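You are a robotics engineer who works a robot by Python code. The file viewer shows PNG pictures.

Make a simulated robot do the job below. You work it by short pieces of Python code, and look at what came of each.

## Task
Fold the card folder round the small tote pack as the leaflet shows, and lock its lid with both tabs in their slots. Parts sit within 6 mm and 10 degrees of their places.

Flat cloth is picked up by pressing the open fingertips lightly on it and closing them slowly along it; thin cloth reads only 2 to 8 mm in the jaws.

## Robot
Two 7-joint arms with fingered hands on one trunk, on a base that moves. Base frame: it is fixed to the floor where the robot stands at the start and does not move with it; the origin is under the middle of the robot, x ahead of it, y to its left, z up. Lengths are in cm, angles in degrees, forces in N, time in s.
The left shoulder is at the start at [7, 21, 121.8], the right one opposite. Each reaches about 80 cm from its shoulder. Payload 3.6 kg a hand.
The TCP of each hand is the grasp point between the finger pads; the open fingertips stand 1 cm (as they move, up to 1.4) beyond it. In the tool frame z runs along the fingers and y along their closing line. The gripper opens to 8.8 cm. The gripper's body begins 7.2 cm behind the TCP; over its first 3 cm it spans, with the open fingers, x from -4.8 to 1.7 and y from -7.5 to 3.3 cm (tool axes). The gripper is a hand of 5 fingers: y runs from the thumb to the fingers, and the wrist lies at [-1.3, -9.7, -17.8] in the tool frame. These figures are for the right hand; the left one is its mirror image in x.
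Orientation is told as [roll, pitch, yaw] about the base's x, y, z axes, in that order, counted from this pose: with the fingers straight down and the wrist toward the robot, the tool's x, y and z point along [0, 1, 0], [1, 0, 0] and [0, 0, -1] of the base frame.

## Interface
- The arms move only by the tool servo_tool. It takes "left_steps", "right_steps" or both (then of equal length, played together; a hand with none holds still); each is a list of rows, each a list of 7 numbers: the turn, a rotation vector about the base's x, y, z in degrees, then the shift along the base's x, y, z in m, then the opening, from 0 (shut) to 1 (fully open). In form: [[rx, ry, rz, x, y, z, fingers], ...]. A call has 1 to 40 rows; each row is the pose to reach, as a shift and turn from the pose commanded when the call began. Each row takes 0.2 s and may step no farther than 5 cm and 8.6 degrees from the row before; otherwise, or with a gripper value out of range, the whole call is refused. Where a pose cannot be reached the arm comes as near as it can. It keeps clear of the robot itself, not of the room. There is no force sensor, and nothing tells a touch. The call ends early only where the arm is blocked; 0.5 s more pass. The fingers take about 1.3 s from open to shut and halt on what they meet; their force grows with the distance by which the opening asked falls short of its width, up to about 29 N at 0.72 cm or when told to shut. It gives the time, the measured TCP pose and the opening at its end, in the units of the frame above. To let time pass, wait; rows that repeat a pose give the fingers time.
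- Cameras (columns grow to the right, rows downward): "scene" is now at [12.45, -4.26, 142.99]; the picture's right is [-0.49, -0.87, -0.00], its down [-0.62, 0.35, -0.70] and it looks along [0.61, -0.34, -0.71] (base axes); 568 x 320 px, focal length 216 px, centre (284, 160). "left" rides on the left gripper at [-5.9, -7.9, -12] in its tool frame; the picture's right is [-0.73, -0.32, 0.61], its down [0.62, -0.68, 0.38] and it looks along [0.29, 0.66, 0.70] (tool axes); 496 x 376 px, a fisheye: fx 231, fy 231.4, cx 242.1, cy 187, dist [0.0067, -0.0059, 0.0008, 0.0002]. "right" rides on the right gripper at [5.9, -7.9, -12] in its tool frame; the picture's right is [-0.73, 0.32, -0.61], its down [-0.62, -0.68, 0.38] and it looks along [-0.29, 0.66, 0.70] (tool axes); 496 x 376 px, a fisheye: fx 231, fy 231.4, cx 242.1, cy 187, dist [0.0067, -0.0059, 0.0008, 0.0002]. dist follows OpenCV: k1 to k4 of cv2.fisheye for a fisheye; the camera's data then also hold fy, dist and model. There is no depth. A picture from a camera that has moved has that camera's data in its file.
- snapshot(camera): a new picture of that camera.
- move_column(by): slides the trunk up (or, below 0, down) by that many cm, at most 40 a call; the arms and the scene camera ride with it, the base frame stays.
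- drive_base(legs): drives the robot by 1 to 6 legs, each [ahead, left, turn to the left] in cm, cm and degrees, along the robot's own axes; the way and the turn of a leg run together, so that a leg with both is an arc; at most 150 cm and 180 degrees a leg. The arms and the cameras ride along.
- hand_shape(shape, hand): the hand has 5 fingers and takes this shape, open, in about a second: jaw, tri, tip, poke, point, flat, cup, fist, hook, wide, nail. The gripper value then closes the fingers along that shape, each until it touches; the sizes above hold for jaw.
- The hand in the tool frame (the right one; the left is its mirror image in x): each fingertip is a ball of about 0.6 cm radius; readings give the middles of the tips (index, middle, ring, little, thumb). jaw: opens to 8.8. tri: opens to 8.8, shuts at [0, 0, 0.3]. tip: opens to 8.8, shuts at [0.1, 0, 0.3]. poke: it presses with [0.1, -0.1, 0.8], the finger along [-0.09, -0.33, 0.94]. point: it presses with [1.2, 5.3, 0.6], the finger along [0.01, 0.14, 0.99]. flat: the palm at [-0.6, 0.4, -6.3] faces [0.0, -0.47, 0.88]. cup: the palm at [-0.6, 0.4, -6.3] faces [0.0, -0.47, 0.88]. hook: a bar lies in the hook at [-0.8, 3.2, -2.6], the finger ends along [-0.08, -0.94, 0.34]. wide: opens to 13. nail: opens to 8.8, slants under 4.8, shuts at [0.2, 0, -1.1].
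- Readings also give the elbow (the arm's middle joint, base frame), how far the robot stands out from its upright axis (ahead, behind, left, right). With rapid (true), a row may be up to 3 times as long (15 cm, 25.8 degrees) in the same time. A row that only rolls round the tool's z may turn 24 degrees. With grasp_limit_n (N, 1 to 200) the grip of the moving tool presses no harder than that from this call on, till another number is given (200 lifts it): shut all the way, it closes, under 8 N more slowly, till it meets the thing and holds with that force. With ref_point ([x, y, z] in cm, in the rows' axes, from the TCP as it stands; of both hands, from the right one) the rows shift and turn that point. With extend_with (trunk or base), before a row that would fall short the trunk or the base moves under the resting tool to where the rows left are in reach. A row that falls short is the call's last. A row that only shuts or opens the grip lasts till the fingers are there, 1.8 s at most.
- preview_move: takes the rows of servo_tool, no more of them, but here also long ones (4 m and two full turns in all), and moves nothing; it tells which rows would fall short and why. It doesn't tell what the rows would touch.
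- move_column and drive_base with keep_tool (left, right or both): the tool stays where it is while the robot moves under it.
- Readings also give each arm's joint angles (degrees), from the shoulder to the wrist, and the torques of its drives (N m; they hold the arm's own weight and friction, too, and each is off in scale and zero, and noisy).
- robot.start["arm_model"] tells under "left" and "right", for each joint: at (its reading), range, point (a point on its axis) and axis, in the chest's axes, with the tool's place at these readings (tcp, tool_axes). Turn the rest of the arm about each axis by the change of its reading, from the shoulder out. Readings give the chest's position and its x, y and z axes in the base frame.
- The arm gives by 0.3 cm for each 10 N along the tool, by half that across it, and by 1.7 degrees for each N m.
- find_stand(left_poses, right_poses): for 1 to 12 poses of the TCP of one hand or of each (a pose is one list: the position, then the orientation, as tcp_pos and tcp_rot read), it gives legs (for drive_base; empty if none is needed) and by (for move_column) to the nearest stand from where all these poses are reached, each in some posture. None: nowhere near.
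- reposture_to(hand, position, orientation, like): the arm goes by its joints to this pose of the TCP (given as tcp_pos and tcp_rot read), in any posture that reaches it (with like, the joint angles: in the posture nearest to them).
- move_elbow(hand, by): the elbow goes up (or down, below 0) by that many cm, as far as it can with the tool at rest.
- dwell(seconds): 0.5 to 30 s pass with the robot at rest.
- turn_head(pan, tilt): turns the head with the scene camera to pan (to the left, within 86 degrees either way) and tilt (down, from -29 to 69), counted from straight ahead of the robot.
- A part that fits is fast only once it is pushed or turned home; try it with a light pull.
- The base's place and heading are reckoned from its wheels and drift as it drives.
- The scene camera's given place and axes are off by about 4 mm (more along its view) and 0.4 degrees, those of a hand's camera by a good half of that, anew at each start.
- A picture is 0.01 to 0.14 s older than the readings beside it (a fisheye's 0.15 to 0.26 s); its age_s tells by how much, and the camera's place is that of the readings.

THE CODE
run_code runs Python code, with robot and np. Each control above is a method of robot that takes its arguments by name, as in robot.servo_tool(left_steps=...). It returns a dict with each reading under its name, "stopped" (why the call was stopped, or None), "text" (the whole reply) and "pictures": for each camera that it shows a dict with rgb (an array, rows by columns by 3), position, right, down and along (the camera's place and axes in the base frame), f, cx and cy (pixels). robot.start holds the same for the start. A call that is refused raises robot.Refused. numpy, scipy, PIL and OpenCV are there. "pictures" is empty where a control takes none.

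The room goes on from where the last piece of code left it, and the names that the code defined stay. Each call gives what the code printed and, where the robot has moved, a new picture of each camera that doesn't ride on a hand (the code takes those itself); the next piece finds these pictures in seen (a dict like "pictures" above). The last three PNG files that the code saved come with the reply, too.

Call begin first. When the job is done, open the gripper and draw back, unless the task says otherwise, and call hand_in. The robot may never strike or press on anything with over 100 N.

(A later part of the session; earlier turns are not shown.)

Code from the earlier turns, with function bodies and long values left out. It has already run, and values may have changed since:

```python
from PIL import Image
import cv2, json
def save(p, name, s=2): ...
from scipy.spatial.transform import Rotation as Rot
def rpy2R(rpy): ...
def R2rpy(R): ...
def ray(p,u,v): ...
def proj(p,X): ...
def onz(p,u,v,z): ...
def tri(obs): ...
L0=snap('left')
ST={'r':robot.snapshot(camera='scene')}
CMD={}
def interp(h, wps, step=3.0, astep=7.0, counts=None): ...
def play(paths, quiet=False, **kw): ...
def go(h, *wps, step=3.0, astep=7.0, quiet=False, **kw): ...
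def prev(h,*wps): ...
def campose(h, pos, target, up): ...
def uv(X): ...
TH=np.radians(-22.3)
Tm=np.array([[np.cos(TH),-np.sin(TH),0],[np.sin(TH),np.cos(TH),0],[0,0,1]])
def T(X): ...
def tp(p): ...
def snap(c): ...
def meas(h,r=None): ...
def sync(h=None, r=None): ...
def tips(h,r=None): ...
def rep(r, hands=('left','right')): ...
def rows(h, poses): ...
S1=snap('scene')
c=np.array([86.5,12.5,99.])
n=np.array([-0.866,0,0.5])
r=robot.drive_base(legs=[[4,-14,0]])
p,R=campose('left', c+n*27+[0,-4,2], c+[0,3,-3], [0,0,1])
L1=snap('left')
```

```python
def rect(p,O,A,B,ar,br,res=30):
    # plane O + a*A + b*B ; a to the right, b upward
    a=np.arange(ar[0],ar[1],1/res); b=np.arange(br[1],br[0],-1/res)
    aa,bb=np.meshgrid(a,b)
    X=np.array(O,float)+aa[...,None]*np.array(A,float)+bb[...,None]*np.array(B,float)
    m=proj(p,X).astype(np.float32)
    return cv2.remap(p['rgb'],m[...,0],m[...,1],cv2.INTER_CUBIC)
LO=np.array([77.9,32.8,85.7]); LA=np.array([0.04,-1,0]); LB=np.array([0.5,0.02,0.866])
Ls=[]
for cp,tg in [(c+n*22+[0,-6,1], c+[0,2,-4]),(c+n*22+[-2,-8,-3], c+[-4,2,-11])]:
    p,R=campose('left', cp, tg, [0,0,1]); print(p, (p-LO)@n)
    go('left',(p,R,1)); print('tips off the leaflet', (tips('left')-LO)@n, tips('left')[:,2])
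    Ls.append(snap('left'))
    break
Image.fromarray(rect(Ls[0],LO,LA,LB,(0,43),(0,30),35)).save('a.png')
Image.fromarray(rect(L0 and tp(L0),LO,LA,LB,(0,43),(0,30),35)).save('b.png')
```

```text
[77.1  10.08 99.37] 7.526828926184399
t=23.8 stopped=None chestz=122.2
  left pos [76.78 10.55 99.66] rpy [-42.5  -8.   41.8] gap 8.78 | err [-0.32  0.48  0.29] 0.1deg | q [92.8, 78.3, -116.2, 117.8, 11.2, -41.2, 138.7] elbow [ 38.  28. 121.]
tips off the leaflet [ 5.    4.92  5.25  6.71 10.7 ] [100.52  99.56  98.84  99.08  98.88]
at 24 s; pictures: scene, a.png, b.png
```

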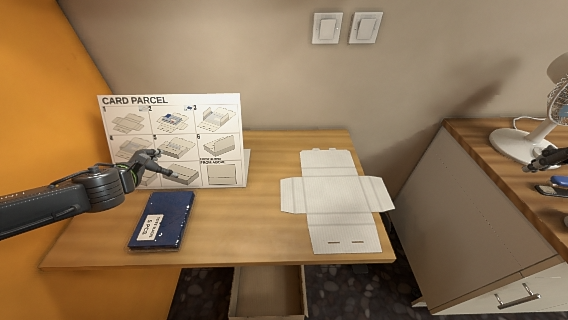

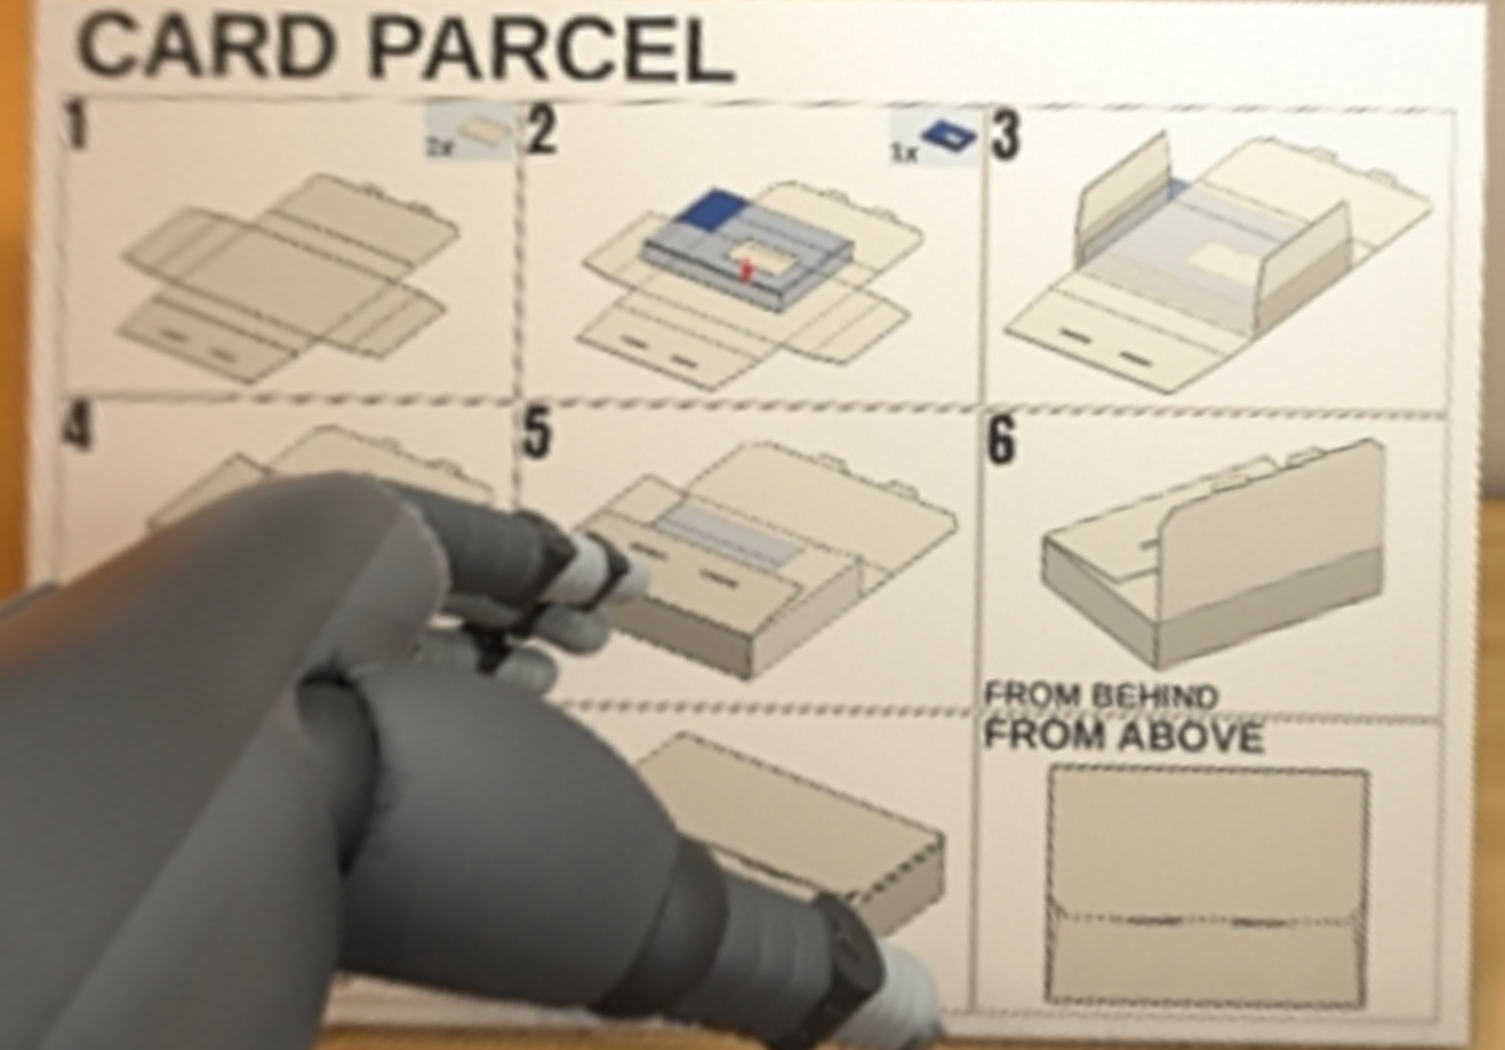

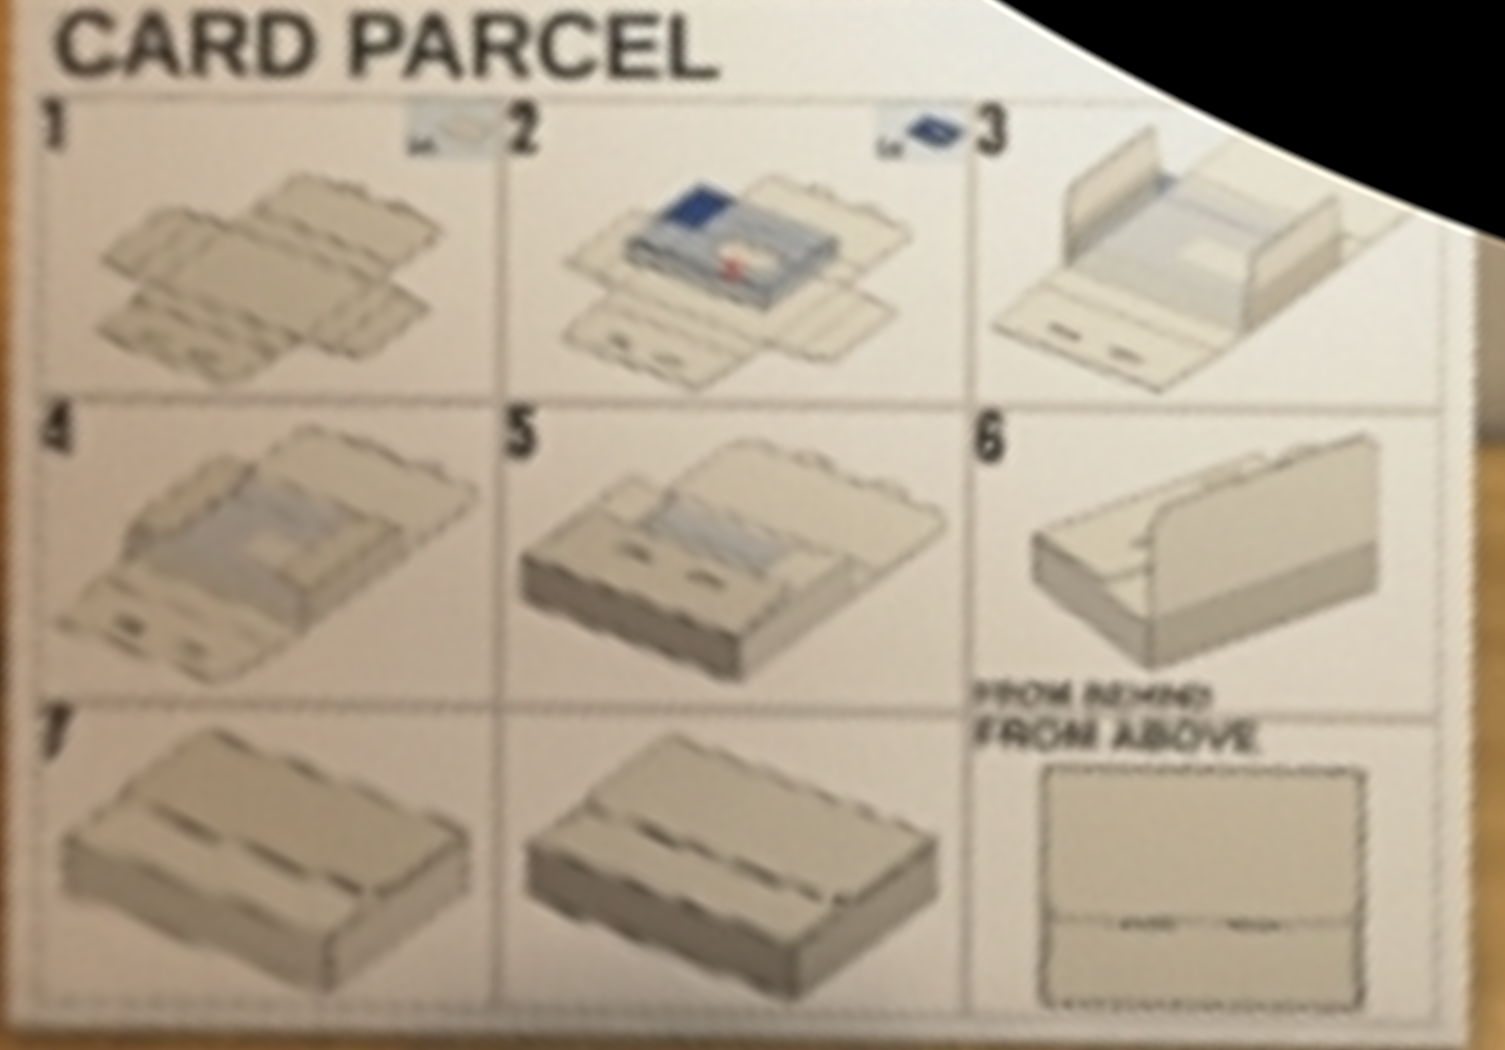

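```python
go('left',(CMD['left'][0]+n*4,None,1),quiet=True)
r=robot.hand_shape(shape='fist',hand='left'); rep(r,['left']); print(r['left_fingertips'])
def LP(a,b): return LO+LA*a+LB*b
t6=LP(34,16)
p,R=campose('left', t6+n*16+[0,-3,0], t6+[0,7,0]-LB*3, [0,0,1]); print(p, R2rpy(R), (p-LO)@n)
pts=np.array([[x,y,z] for x in (-2.3,4.8) for y in (-4.4,3.5) for z in (-1,-10.9)])
print(((p+pts@R.T)-LO)@n)
pv=prev('left',(p,R,1))
```

```text
t=26.6 stopped=None chestz=122.3
  left pos [ 73.35  10.38 101.64] rpy [-42.4  -7.9  41.9] gap 0.0 | err [-0.29  0.3   0.27] 0.2deg | q [94.3, 85.2, -114.9, 126.2, 14.0, -44.2, 133.8] elbow [ 34.  29. 121.]
[[-0.61, -0.48, -4.51], [0.84, -0.54, -4.57], [2.12, -0.79, -4.94], [3.07, -0.88, -4.99], [-1.6, 1.76, -1.77]]
[82.31  2.72 96.67] [-43.81 -11.67  57.98] 1.670889294628426
[ 3.84 13.04  1.09 10.28  4.74 13.93  1.99 11.18]
every row is in reach
left fingertips at the last pose, as now bent (base frame): [[74.6, -26.8, 100.3], [74.1, -26.0, 99.4], [73.3, -25.1, 98.7], [72.9, -24.4, 98.2], [78.2, -27.6, 99.6]]
at 27 s; pictures: scene
```

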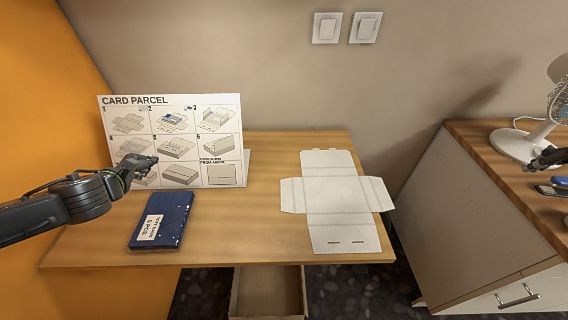

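```python
go('left',(p+n*6,R,1),(p+n*2.5,R,1))
La=snap('left')
Image.fromarray(rect(La,LO,LA,LB,(26,43),(8,28),60)).save('a.png')
go('left',(p+n*3+[0,13,0]+LB*4,R,1))
Lb=snap('left')
Image.fromarray(rect(Lb,LO,LA,LB,(12,30),(9,28),60)).save('b.png')
```

```text
t=29.0 stopped=None chestz=122.3
  left pos [79.84  3.16 98.  ] rpy [-43.7 -11.5  58.2] gap 0.0 | err [-0.3   0.45  0.08] 0.3deg | q [85.2, 55.9, -112.2, 116.1, 8.2, -75.4, 156.9] elbow [ 48.  23. 120.]
t=30.5 stopped=None chestz=122.5
  left pos [ 81.61  16.25 102.04] rpy [-43.8 -11.5  58.2] gap 0.0 | err [-0.1   0.45  0.4 ] 0.3deg | q [89.6, 73.1, -109.4, 109.1, 12.7, -53.2, 143.4] elbow [ 40.  27. 122.]
at 31 s; pictures: scene, a.png, b.png
```

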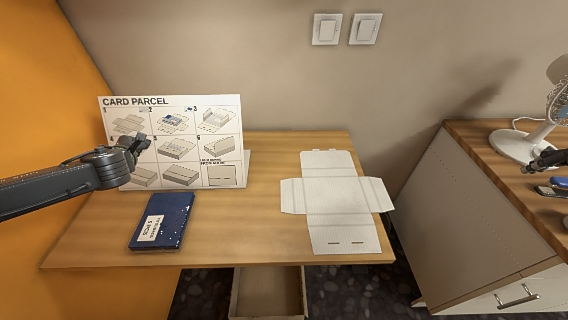

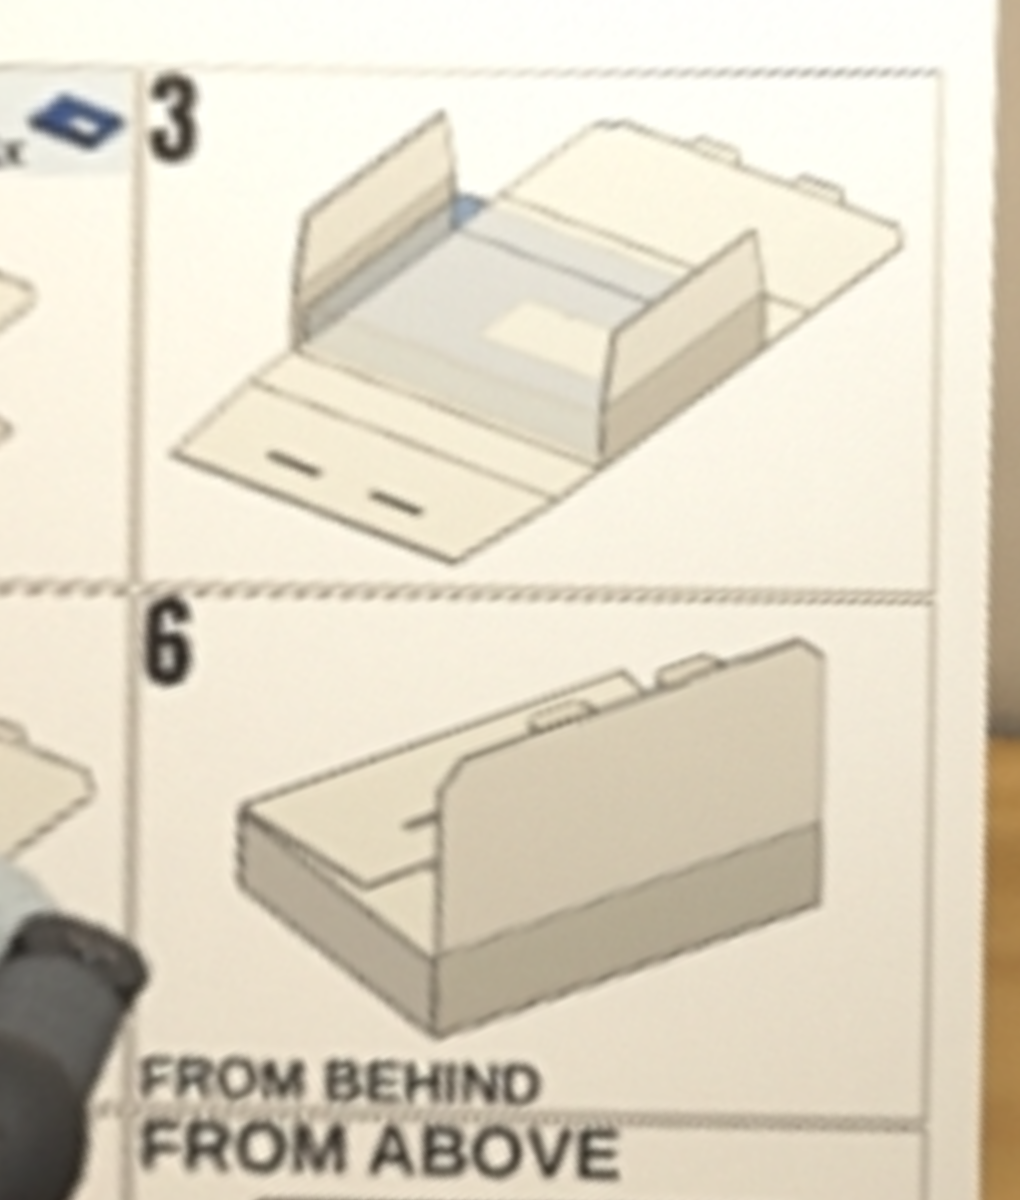

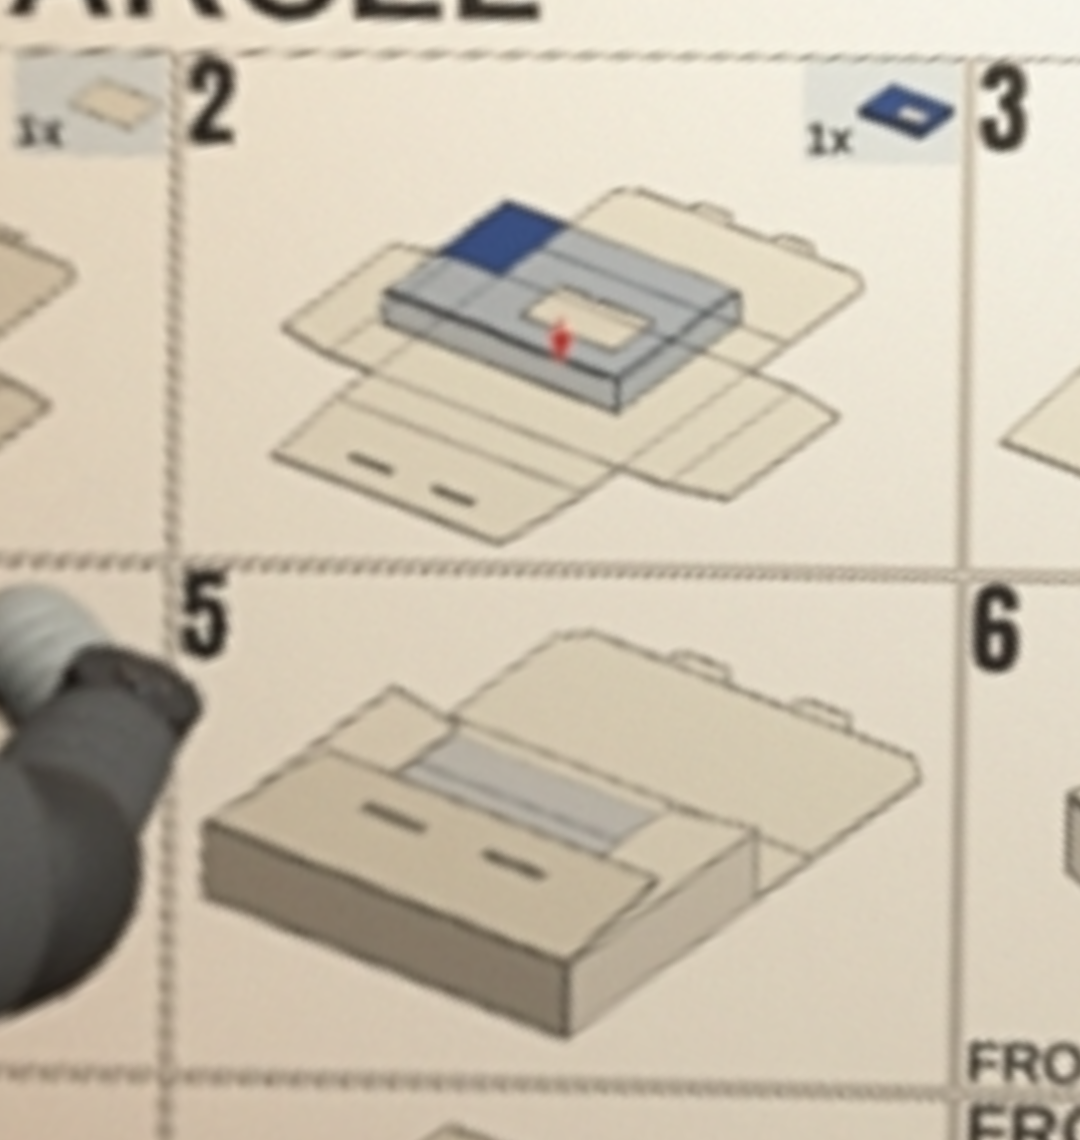

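```python
go('left',(CMD['left'][0]+n*8,None,1),([66,5,106],rpy2R([-10,-10,-20]),1))
S2=snap('scene')
for nm,(a,b) in {'fl':(313,254),'fr':(382,253),'lid bl':(300,151),'lid br':(350,149),'left':(280,195),'right':(388,193)}.items(): print(nm,onz(S2,a,b,85.9))
p,R=campose('right', np.array([66,-40,115.]), [80,-42,86], [1,0,0.3]); print(p,R2rpy(R))
pv=prev('right',(p,R,1))
```

```text
t=34.0 stopped=None chestz=122.1
  left pos [ 65.92   5.24 106.22] rpy [-10.1 -10.2 -20.1] gap 0.0 | err [-0.08  0.24  0.22] 0.3deg | q [90.7, 91.5, -91.8, 130.0, 80.4, -41.6, 25.3] elbow [ 31.  30. 122.]
fl [ 57.33 -29.83  85.9 ]
fr [ 57.52 -48.01  85.9 ]
lid bl [ 97.1  -28.65  85.9 ]
lid br [ 98.18 -48.53  85.9 ]
left [ 76.16 -21.    85.9 ]
right [ 76.81 -56.24  85.9 ]
[ 70.01 -40.51 100.  ] [ 30.51  16.01 -21.72]
every row is in reach
right fingertips at the last pose, as now bent (base frame): [[53.1, -66.5, 98.9], [52.3, -67.3, 98.1], [51.2, -68.2, 97.7], [49.9, -69.6, 98.5], [45.9, -60.2, 101.5]]
at 34 s; pictures: scene
```

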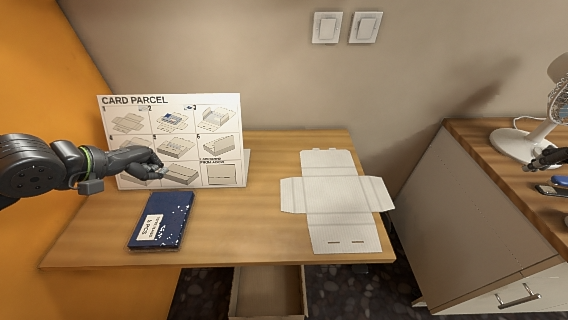

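```python
r=robot.hand_shape(shape='fist',hand='right'); ST['r']=r
go('right',([66,-48,108],rpy2R([15,8,-10]),1),(p+[0,0,0],R,1))
Ra=snap('right'); save(Ra,'right.png',3)
def top(p,name,ur,vr,z,res=25,grid=True):
    im=rect(p,[0,0,z],[0,-1,0],[1,0,0],(-vr[1],-vr[0]),ur,res).copy()
    if grid:
        for u in range(int(np.ceil(ur[0])),int(ur[1])+1):
            y=int(round((ur[1]-u)*res)); cv2.line(im,(0,y),(14 if u%5==0 else 6,y),(255,0,0),1)
            if u%5==0 or res>=50: cv2.putText(im,str(u),(16,y+4),0,0.45,(255,0,0),1)
        for v in range(int(np.ceil(vr[0])),int(vr[1])+1):
            x=int(round((vr[1]-v)*res)); cv2.line(im,(x,0),(x,14 if v%5==0 else 6),(255,0,0),1)
            if v%5==0 or res>=50: cv2.putText(im,str(v),(x-12,28),0,0.45,(255,0,0),1)
    if name: Image.fromarray(im).save(name)
    return im
top(Ra,'a.png',(52,104),(-60,-16),85.9);
```

```text
t=39.5 stopped=None chestz=122.0
  right pos [ 69.9  -39.98 100.28] rpy [ 30.2  15.9 -21.8] gap 0.0 | err [-0.11  0.53  0.28] 0.3deg | q [-53.7, 124.6, 36.1, 124.2, 62.6, -35.6, 115.8] elbow [ 45. -67. 131.]
at 39 s; pictures: scene, right.png, a.png
```

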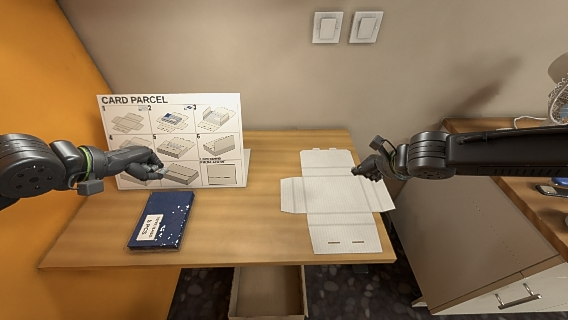

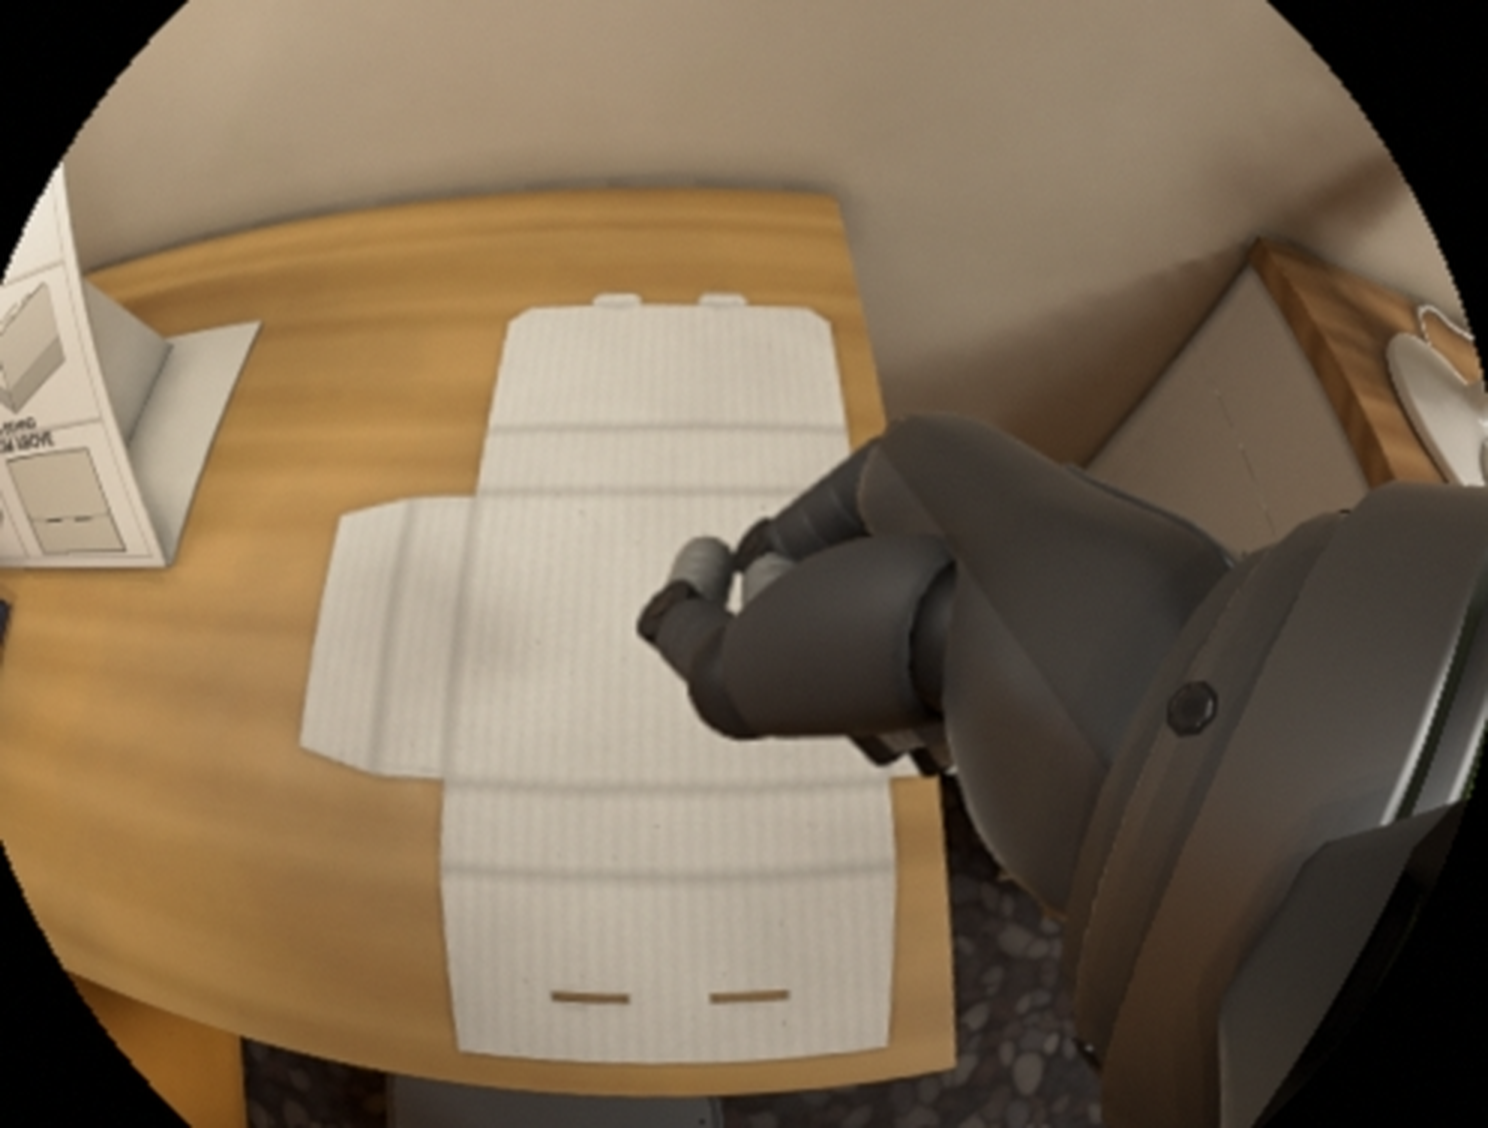

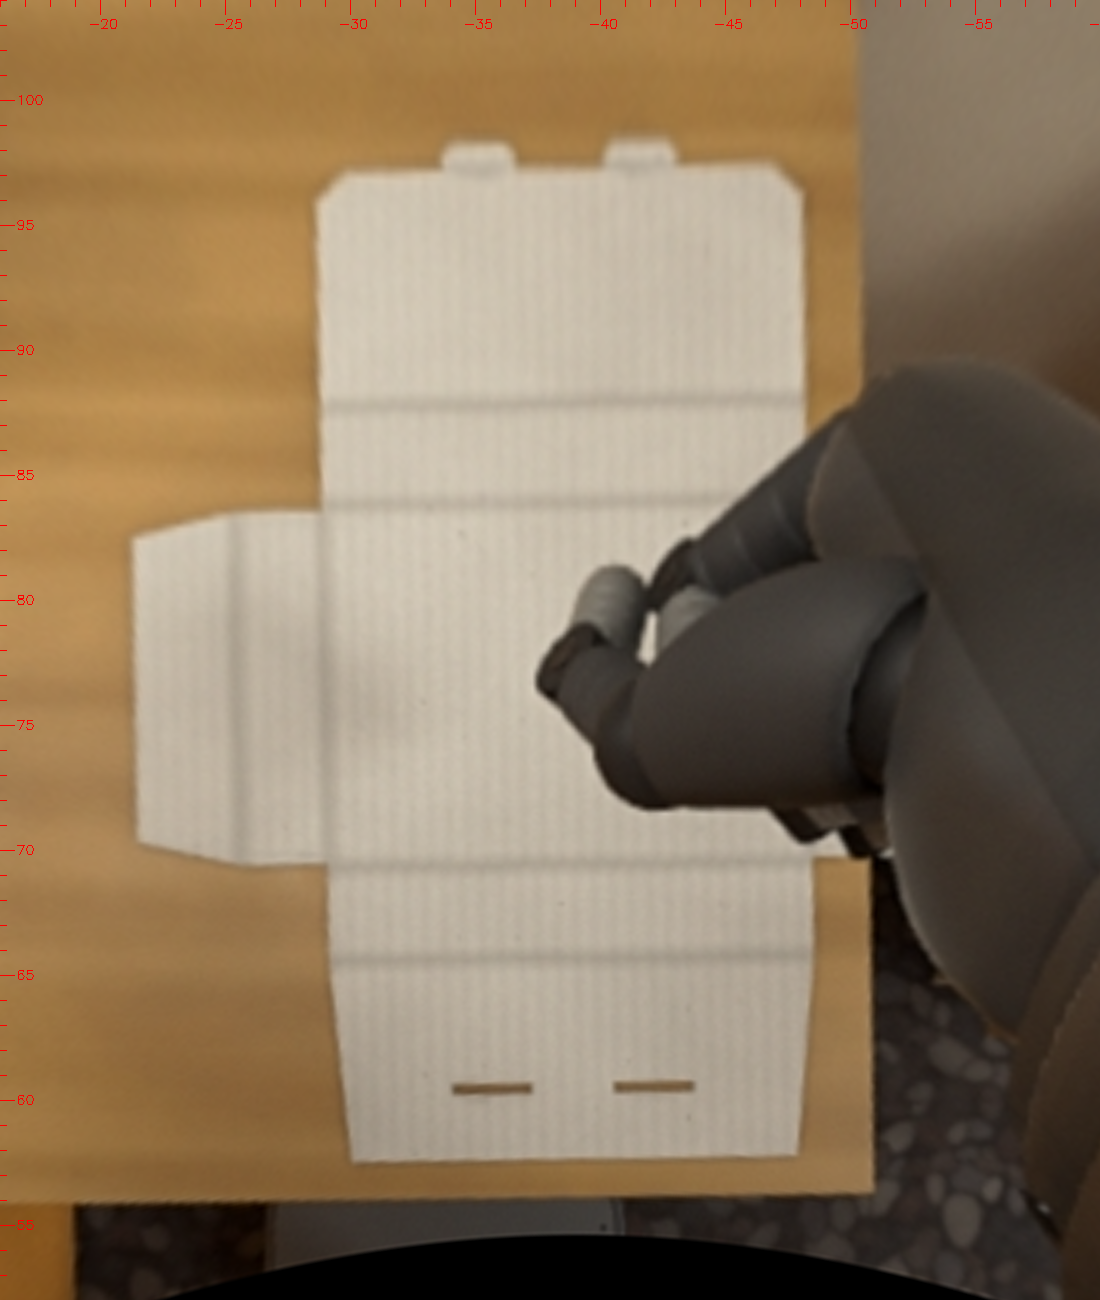

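```python
Rv=R.copy()
go('right',([86,-41,94],Rv,1))
Rb=snap('right'); save(Rb,'right.png',3)
top(Rb,'a.png',(92,101),(-50,-27),85.9,res=55);
go('right',([62,-43,93],Rv,1))
Rc=snap('right')
top(Rc,'b.png',(55,72),(-52,-27),85.9,res=55);
```

```text
t=41.0 stopped=None chestz=122.3
  right pos [ 82.68 -40.44  95.58] rpy [ 30.3  16.  -21.6] gap 0.0 | err [-3.32  0.56  1.58] 0.3deg | q [-66.6, 146.5, 32.1, 89.2, 95.4, -16.5, 89.4] elbow [ 54. -59. 131.]
t=43.4 stopped=None chestz=122.0
  right pos [ 58.74 -42.61  94.39] rpy [ 30.2  16.  -21.7] gap 0.0 | err [-3.26  0.39  1.39] 0.3deg | q [-50.9, 108.4, 18.1, 142.0, 31.9, -40.6, 128.5] elbow [ 39. -72. 127.]
at 43 s; pictures: scene, right.png, a.png, b.png
```

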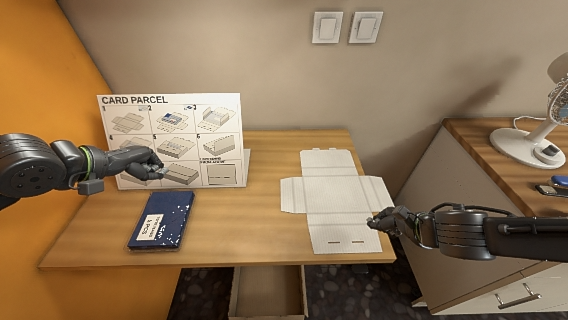

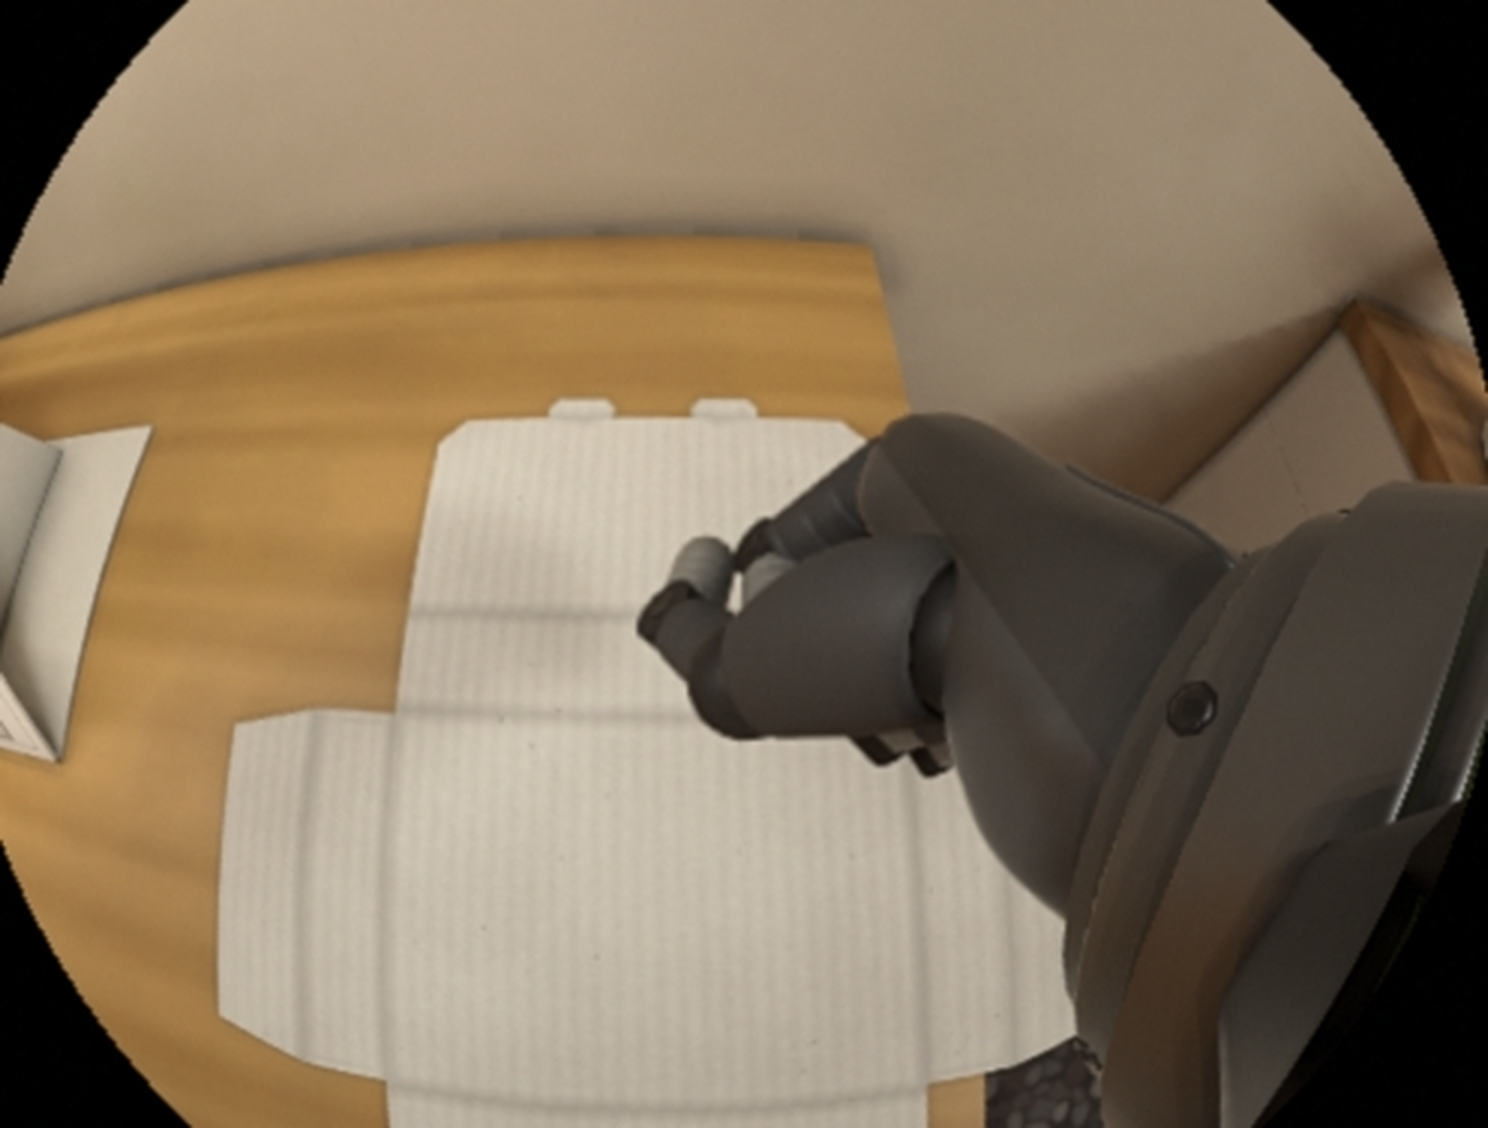

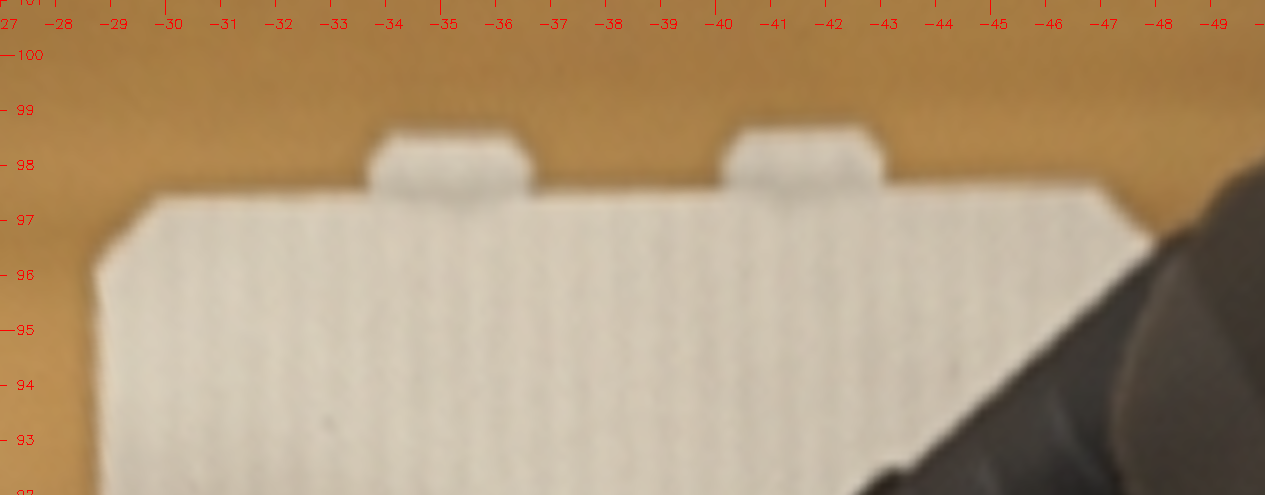

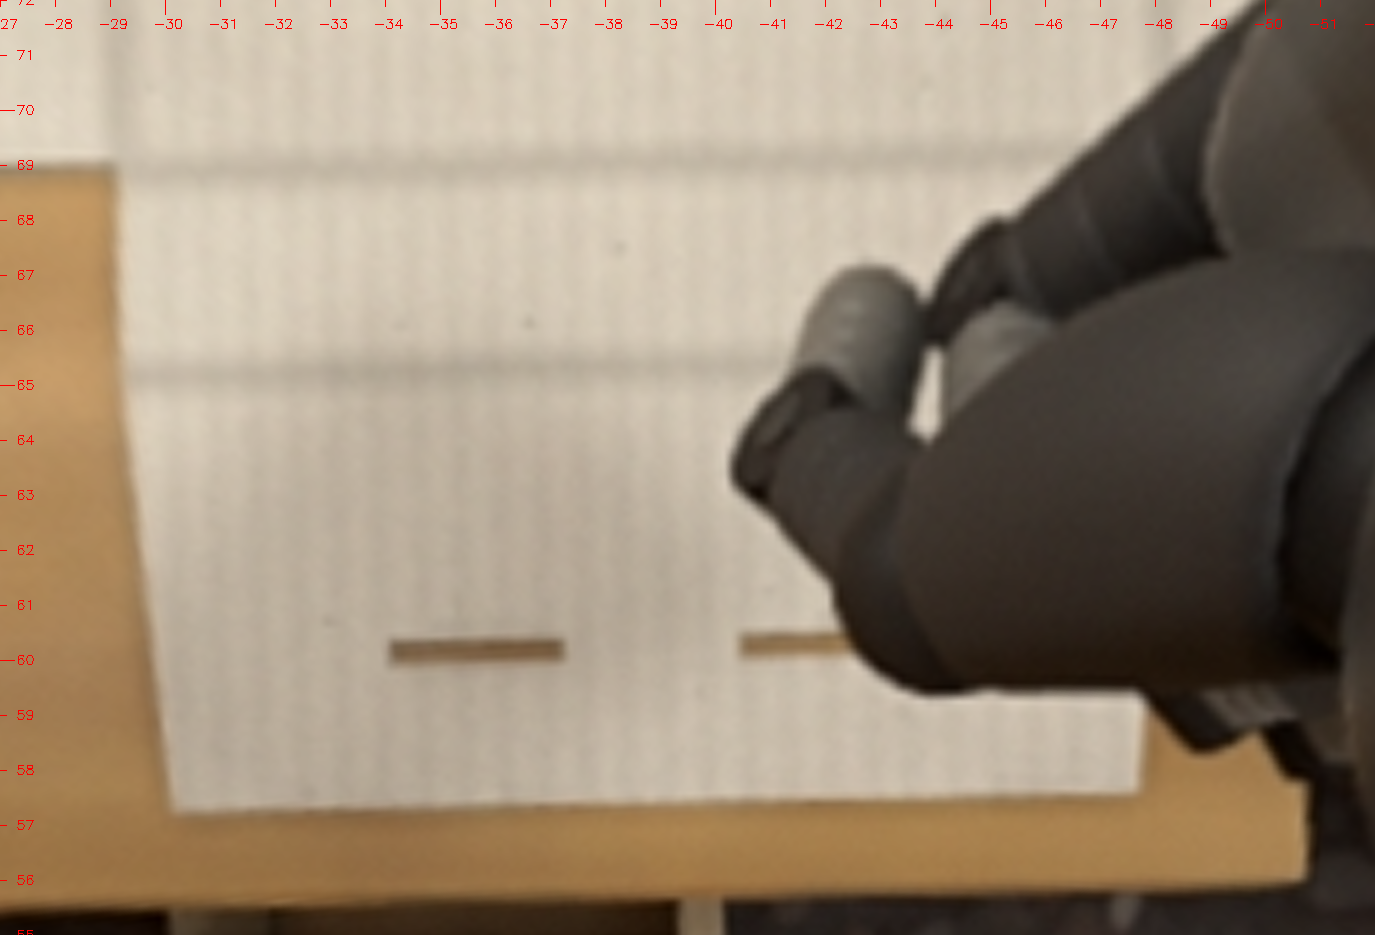

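```python
print(ST['r']['text'])
AM=robot.start['arm_model']
def fk(h,q):
    m=AM[h]; Rr=np.eye(3); t=np.zeros(3); pts=[]; axs=[]
    for i in range(7):
        a=np.array(m['axis'][i]); a=a/np.linalg.norm(a); p0=np.array(m['point'][i])
        pts.append(Rr@p0+t); axs.append(Rr@a)
        Ri=Rot.from_rotvec(a*np.radians(q[i]-m['at'][i])).as_matrix()
        t=Rr@(p0-Ri@p0)+t; Rr=Rr@Ri
    return Rr@np.array(m['tcp'])+t, Rr@np.array(m['tool_axes']).T, np.array(pts), np.array(axs)
def chest(r=None):
    r=r or ST['r']; return T(r['chest position']), Tm.T@np.array(r['chest axes']).T
def fkT(h,q,ch=None):
    cp,cR=ch or chest(); p,R,pts,axs=fk(h,q); return cp+cR@p, cR@R, cp+pts@cR.T, axs@cR.T
for h in ('left','right'):
    p,R,pts,_=fkT(h,ST['r'][h+'_joint angles']); print(p,meas(h)[0],R2rpy(R),R2rpy(meas(h)[1])); print(pts)
def ik(h,p,R,q0,ch=None,it=60,center=0.3):
    q=np.array(q0,float); rg=np.array(AM[h]['range']); mid=rg.mean(1); hw=(rg[:,1]-rg[:,0])/2
    for k in range(it):
        pp,RR,pts,axs=fkT(h,q,ch)
        e=np.r_[p-pp, 20*Rot.from_matrix(R@RR.T).as_rotvec()]
        J=np.r_[np.cross(axs,pp-pts).T, 20*axs.T]
        Ji=J.T@np.linalg.inv(J@J.T+1.0*np.eye(6))
        x=(q-mid)/hw
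        dq=Ji@e+(np.eye(7)-Ji@J)@(-center*x**5)*(k<it-10)
        dq*=min(1,0.4/max(np.abs(dq).max(),1e-9))
        q=np.clip(q+np.degrees(dq),rg[:,0],rg[:,1])
    pp,RR,pts,axs=fkT(h,q,ch)
    return q, np.linalg.norm(p-pp)+20*Rot.from_matrix(R@RR.T).magnitude(), np.minimum(q-rg[:,0],rg[:,1]-q).min(), pts
def iks(h,p,R,n=14,ch=None,show=4):
    rg=np.array(AM[h]['range']); rs=np.random.RandomState(0); out=[]
    for i in range(n):
        q,e,m,pts=ik(h,np.array(p,float),R,rg[:,0]+rs.rand(7)*(rg[:,1]-rg[:,0]),ch)
        if e<0.3 and not any(np.abs(q-o[0]).max()<25 for o in out): out.append((q,m,pts))
    out.sort(key=lambda o:-o[1])
    for q,m,pts in out[:show]: print('   q',np.round(q),'margin %.0f'%m,'elbow',np.round(pts[3]),'wrist',np.round(pts[5]))
    return out
for yaw in (0,45,90):
    print('yaw',yaw); iks('right',[70,-45,90],rpy2R([0,0,yaw]))
```

```text
time_s: 43.4
left_tcp_pos: [63.0, -19.95, 106.27]
left_tcp_rot: [-10.2, -10.0, -42.1]
left_finger_gap: 0.0
left_shape: fist
left_fingertips: [[-0.42, -0.38, -4.8], [0.85, -0.65, -4.79], [2.12, -0.79, -5.14], [3.14, -0.86, -5.58], [-1.57, 1.46, -1.63]]
left_joint angles: [95.4, 91.5, -96.4, 130.1, 80.4, -41.9, 25.5]
left_joint torques: [4.49, -1.35, 5.9, -0.9, -0.16, 0.81, 0.04]
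left_elbow: [39.67, 15.92, 121.98]
right_tcp_pos: [38.18, -61.71, 94.39]
right_tcp_rot: [30.2, 16.0, -44.0]
right_finger_gap: 0.0
right_shape: fist
right_fingertips: [[0.33, -0.49, -4.86], [-0.83, -0.59, -4.87], [-2.05, -0.83, -5.3], [-3.12, -0.78, -5.57], [1.55, 1.48, -1.59]]
right_joint angles: [-50.9, 108.4, 18.1, 142.0, 31.9, -40.6, 128.5]
right_joint torques: [8.12, 5.88, 5.35, 0.89, -0.12, 0.2, -0.03]
right_elbow: [8.39, -81.23, 126.88]
right joints allow a turn about the tool's z of: [150.0, -360.0]
trunk travel left (down, up): [-75.7, 18.3]
robot x, y, heading: [11.83, -28.28, -22.5]
stands out: [47.6, 26.7, 58.4, 57.3]
chest position: [11.76, -28.63, 122.01]
chest axes: [[0.924, -0.3824, -0.0017], [0.3824, 0.924, -0.0003], [0.0017, -0.0004, 1.0]]
head pan, tilt: [0.0, 45.1]
[ 65.62   5.53 106.16] [ 65.86   5.45 106.27] [-10.3  -10.14 -19.88] [-10.2 -10.  -19.8]
[[ 28.54  -7.6  121.99]
 [ 28.56  -0.8  121.98]
 [ 28.35   8.4  121.94]
 [ 30.78  29.94 121.79]
 [ 39.86  26.37 121.66]
 [ 55.29  13.96 121.46]
 [ 58.81  11.86 117.79]]
[ 58.55 -42.4   94.38] [ 58.74 -42.61  94.39] [ 30.11  15.76 -21.76] [ 30.2  16.  -21.7]
[[ 28.45 -36.07 122.05]
 [ 28.43 -42.86 122.07]
 [ 30.65 -51.6  123.92]
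 [ 38.26 -71.7  126.64]
 [ 43.57 -65.68 121.08]
 [ 49.9  -49.72 111.22]
 [ 52.71 -48.47 106.65]]
yaw 0
   q [  69.   63.  -94.  120. -146.   60. -106.] margin 18 elbow [ 44. -69. 116.] wrist [ 60. -46. 108.]
   q [ 55.  62. -78. 120.  33. -64.  68.] margin 17 elbow [ 42. -69. 113.] wrist [ 60. -46. 108.]
   q [ 31.  56. -48. 120.  30. -71.  54.] margin 10 elbow [ 40. -67. 107.] wrist [ 60. -46. 108.]
yaw 45
   q [ 34.  61. -47. 109.  70. -53.  -9.] margin 28 elbow [ 39. -69. 109.] wrist [ 64. -53. 108.]
   q [ -61.  135.   19.  109. -127.    1. -133.] margin 5 elbow [ 49. -64. 131.] wrist [ 64. -53. 108.]
   q [ 108.  -20.  142.  109.  -62.  -68. -143.] margin 3 elbow [ 57. -34. 129.] wrist [ 64. -53. 108.]
   q [  32.   60.  -44.  109. -111.   54.  171.] margin 1 elbow [ 39. -68. 109.] wrist [ 64. -53. 108.]
yaw 90
   q [ 74.  58. -93.  89. -62.  57. 107.] margin 24 elbow [ 46. -67. 117.] wrist [ 71. -55. 108.]
   q [ 61.  57. -75.  89. 110. -64. -70.] margin 17 elbow [ 45. -67. 113.] wrist [ 71. -55. 108.]
   q [ 107.  -11.  145.   89.  -97.  -75. -159.] margin 2 elbow [ 58. -39. 129.] wrist [ 71. -55. 108.]
   q [107. -11. 145.  89.  83.  75.  21.] margin 2 elbow [ 58. -39. 129.] wrist [ 71. -55. 108.]
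at 43 s; pictures: none, as the robot has not moved
```

```python
def play(paths, quiet=False, **kw):
    n=max(len(v) for v in paths.values())
    paths={h:list(v)+[v[-1]]*(n-len(v)) for h,v in paths.items()}
    for i in range(0,n,40):
        a={h+'_steps':rows(h,v[i:i+40]) for h,v in paths.items()}
        r=robot.servo_tool(**a, **kw); ST['r']=r
        for h,v in paths.items(): CMD[h]=list(v[i:i+40][-1])
        extra=[l for l in r['text'].split('\n') if 'short' in l or 'block' in l]
        bad=any(np.linalg.norm(meas(h)[0]-CMD[h][0])>1.2 for h in paths)
        if r['stopped'] or extra or bad:
            print('TROUBLE', r['stopped'], extra); rep(r, list(paths))
            for h in paths: sync(h,r)
            raise RuntimeError('move did not finish')
    if not quiet: rep(r, list(paths))
    return r
def repost(h,p,R,like=None):
    kw={} if like is None else {'like':[float(x) for x in like]}
    r=robot.reposture_to(hand=h, position=list(map(float,Tm@np.array(p,float))), orientation=list(map(float,R2rpy(Tm@R))), **kw)
    ST['r']=r; CMD[h]=[np.array(p,float),R,CMD[h][2]]; rep(r,[h]); return r
sync()
go('right',([62,-46,110],None,1))
o=iks('right',[62,-48,108],rpy2R([0,0,20]))
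repost('right',[62,-48,108],rpy2R([0,0,20]),like=[50,70,-70,125,55,-55,30])
p,R=campose('left', np.array([60,6,110.]), [67,15,86], [1,0,0.3]); print(p,R2rpy(R))
pv=prev('left',(p,R,1))
```

```text
t=45.9 stopped=None chestz=122.2
  right pos [ 61.92 -45.92 109.73] rpy [ 30.3  16.  -21.8] gap 0.0 | err [-0.08  0.08 -0.27] 0.2deg | q [-0.2, 120.0, -2.6, 137.8, 91.2, -35.2, 90.5] elbow [ 31. -70. 137.]
   q [ -6. 108.   7. 138.  79. -46.  40.] margin 6 elbow [ 32. -72. 132.] wrist [ 53. -52. 126.]
   q [  -4.  115.    2.  138. -100.   39. -138.] margin 6 elbow [ 32. -71. 135.] wrist [ 53. -52. 126.]
   q [  60.   86.  -51.  138. -105.   66. -146.] margin 6 elbow [ 33. -73. 122.] wrist [ 53. -52. 126.]
   q [  88.   87.  -80.  138. -104.   64. -145.] margin 6 elbow [ 33. -73. 123.] wrist [ 53. -52. 126.]
t=48.1 stopped=None chestz=122.2
  right pos [ 62.07 -48.03 107.98] rpy [-0.   0.1 20.2] gap 0.0 | err [ 0.07 -0.03 -0.02] 0.2deg | q [57.4, 85.5, -48.0, 138.6, 75.0, -67.0, 35.1] elbow [ 33. -73. 122.]
[61.28 10.75 95.27] [-12.1   17.3   33.47]
every row is in reach
left fingertips at the last pose, as now bent (base frame): [[61.7, -12.7, 99.9], [61.2, -11.5, 99.7], [60.7, -10.2, 99.9], [60.6, -9.2, 100.0], [62.9, -14.2, 96.5]]
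at 48 s; pictures: scene
```

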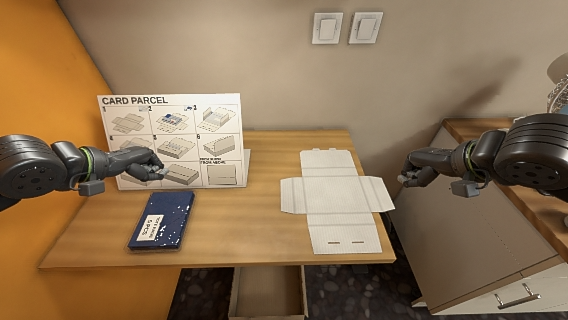

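```python
Rl=rpy2R([-10,5,10])
go('left',([58,20,99],Rl,1)); La=snap('left'); save(La,'a.png',2)
go('left',([50,8,95],Rl,1)); Lb=snap('left'); save(Lb,'b.png',2)
go('left',([68,4,97],Rl,1)); Lc=snap('left'); save(Lc,'c.png',2)
```

```text
t=50.5 stopped=None chestz=122.4
  left pos [57.99 19.91 99.04] rpy [-10.    4.9  10. ] gap 0.0 | err [-0.01 -0.09  0.04] 0.1deg | q [95.7, 110.9, -105.0, 127.6, 73.3, -51.3, 34.8] elbow [ 21.  29. 121.]
TROUBLE None ['left hand out of reach, approached as far as the arm can: row 4 (row 4: joint 4 at its end (1 is at the shoulder); short by 2.9 cm and 0.0 degrees)']
t=51.8 stopped=None chestz=122.4
  left pos [53.23 12.66 96.59] rpy [-10.1   5.2  10. ] gap 0.0 | err [3.23 4.66 1.59] 0.2deg | q [93.6, 114.4, -112.5, 143.9, 55.1, -51.2, 53.0] elbow [ 19.  28. 120.]
Traceback (most recent call last):
  File "code19", line 4, in <module>
    go('left',([50,8,95],Rl,1)); Lb=snap('left'); save(Lb,'b.png',2)
    ~~^^^^^^^^^^^^^^^^^^^^^^^^^
  File "code4", line 41, in go
    return play({h:interp(h,wps,step,astep)[0]}, quiet=quiet, **kw)
  File "code18", line 14, in play
    raise RuntimeError('move did not finish')
RuntimeError: move did not finish
at 52 s; pictures: scene, a.png
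```

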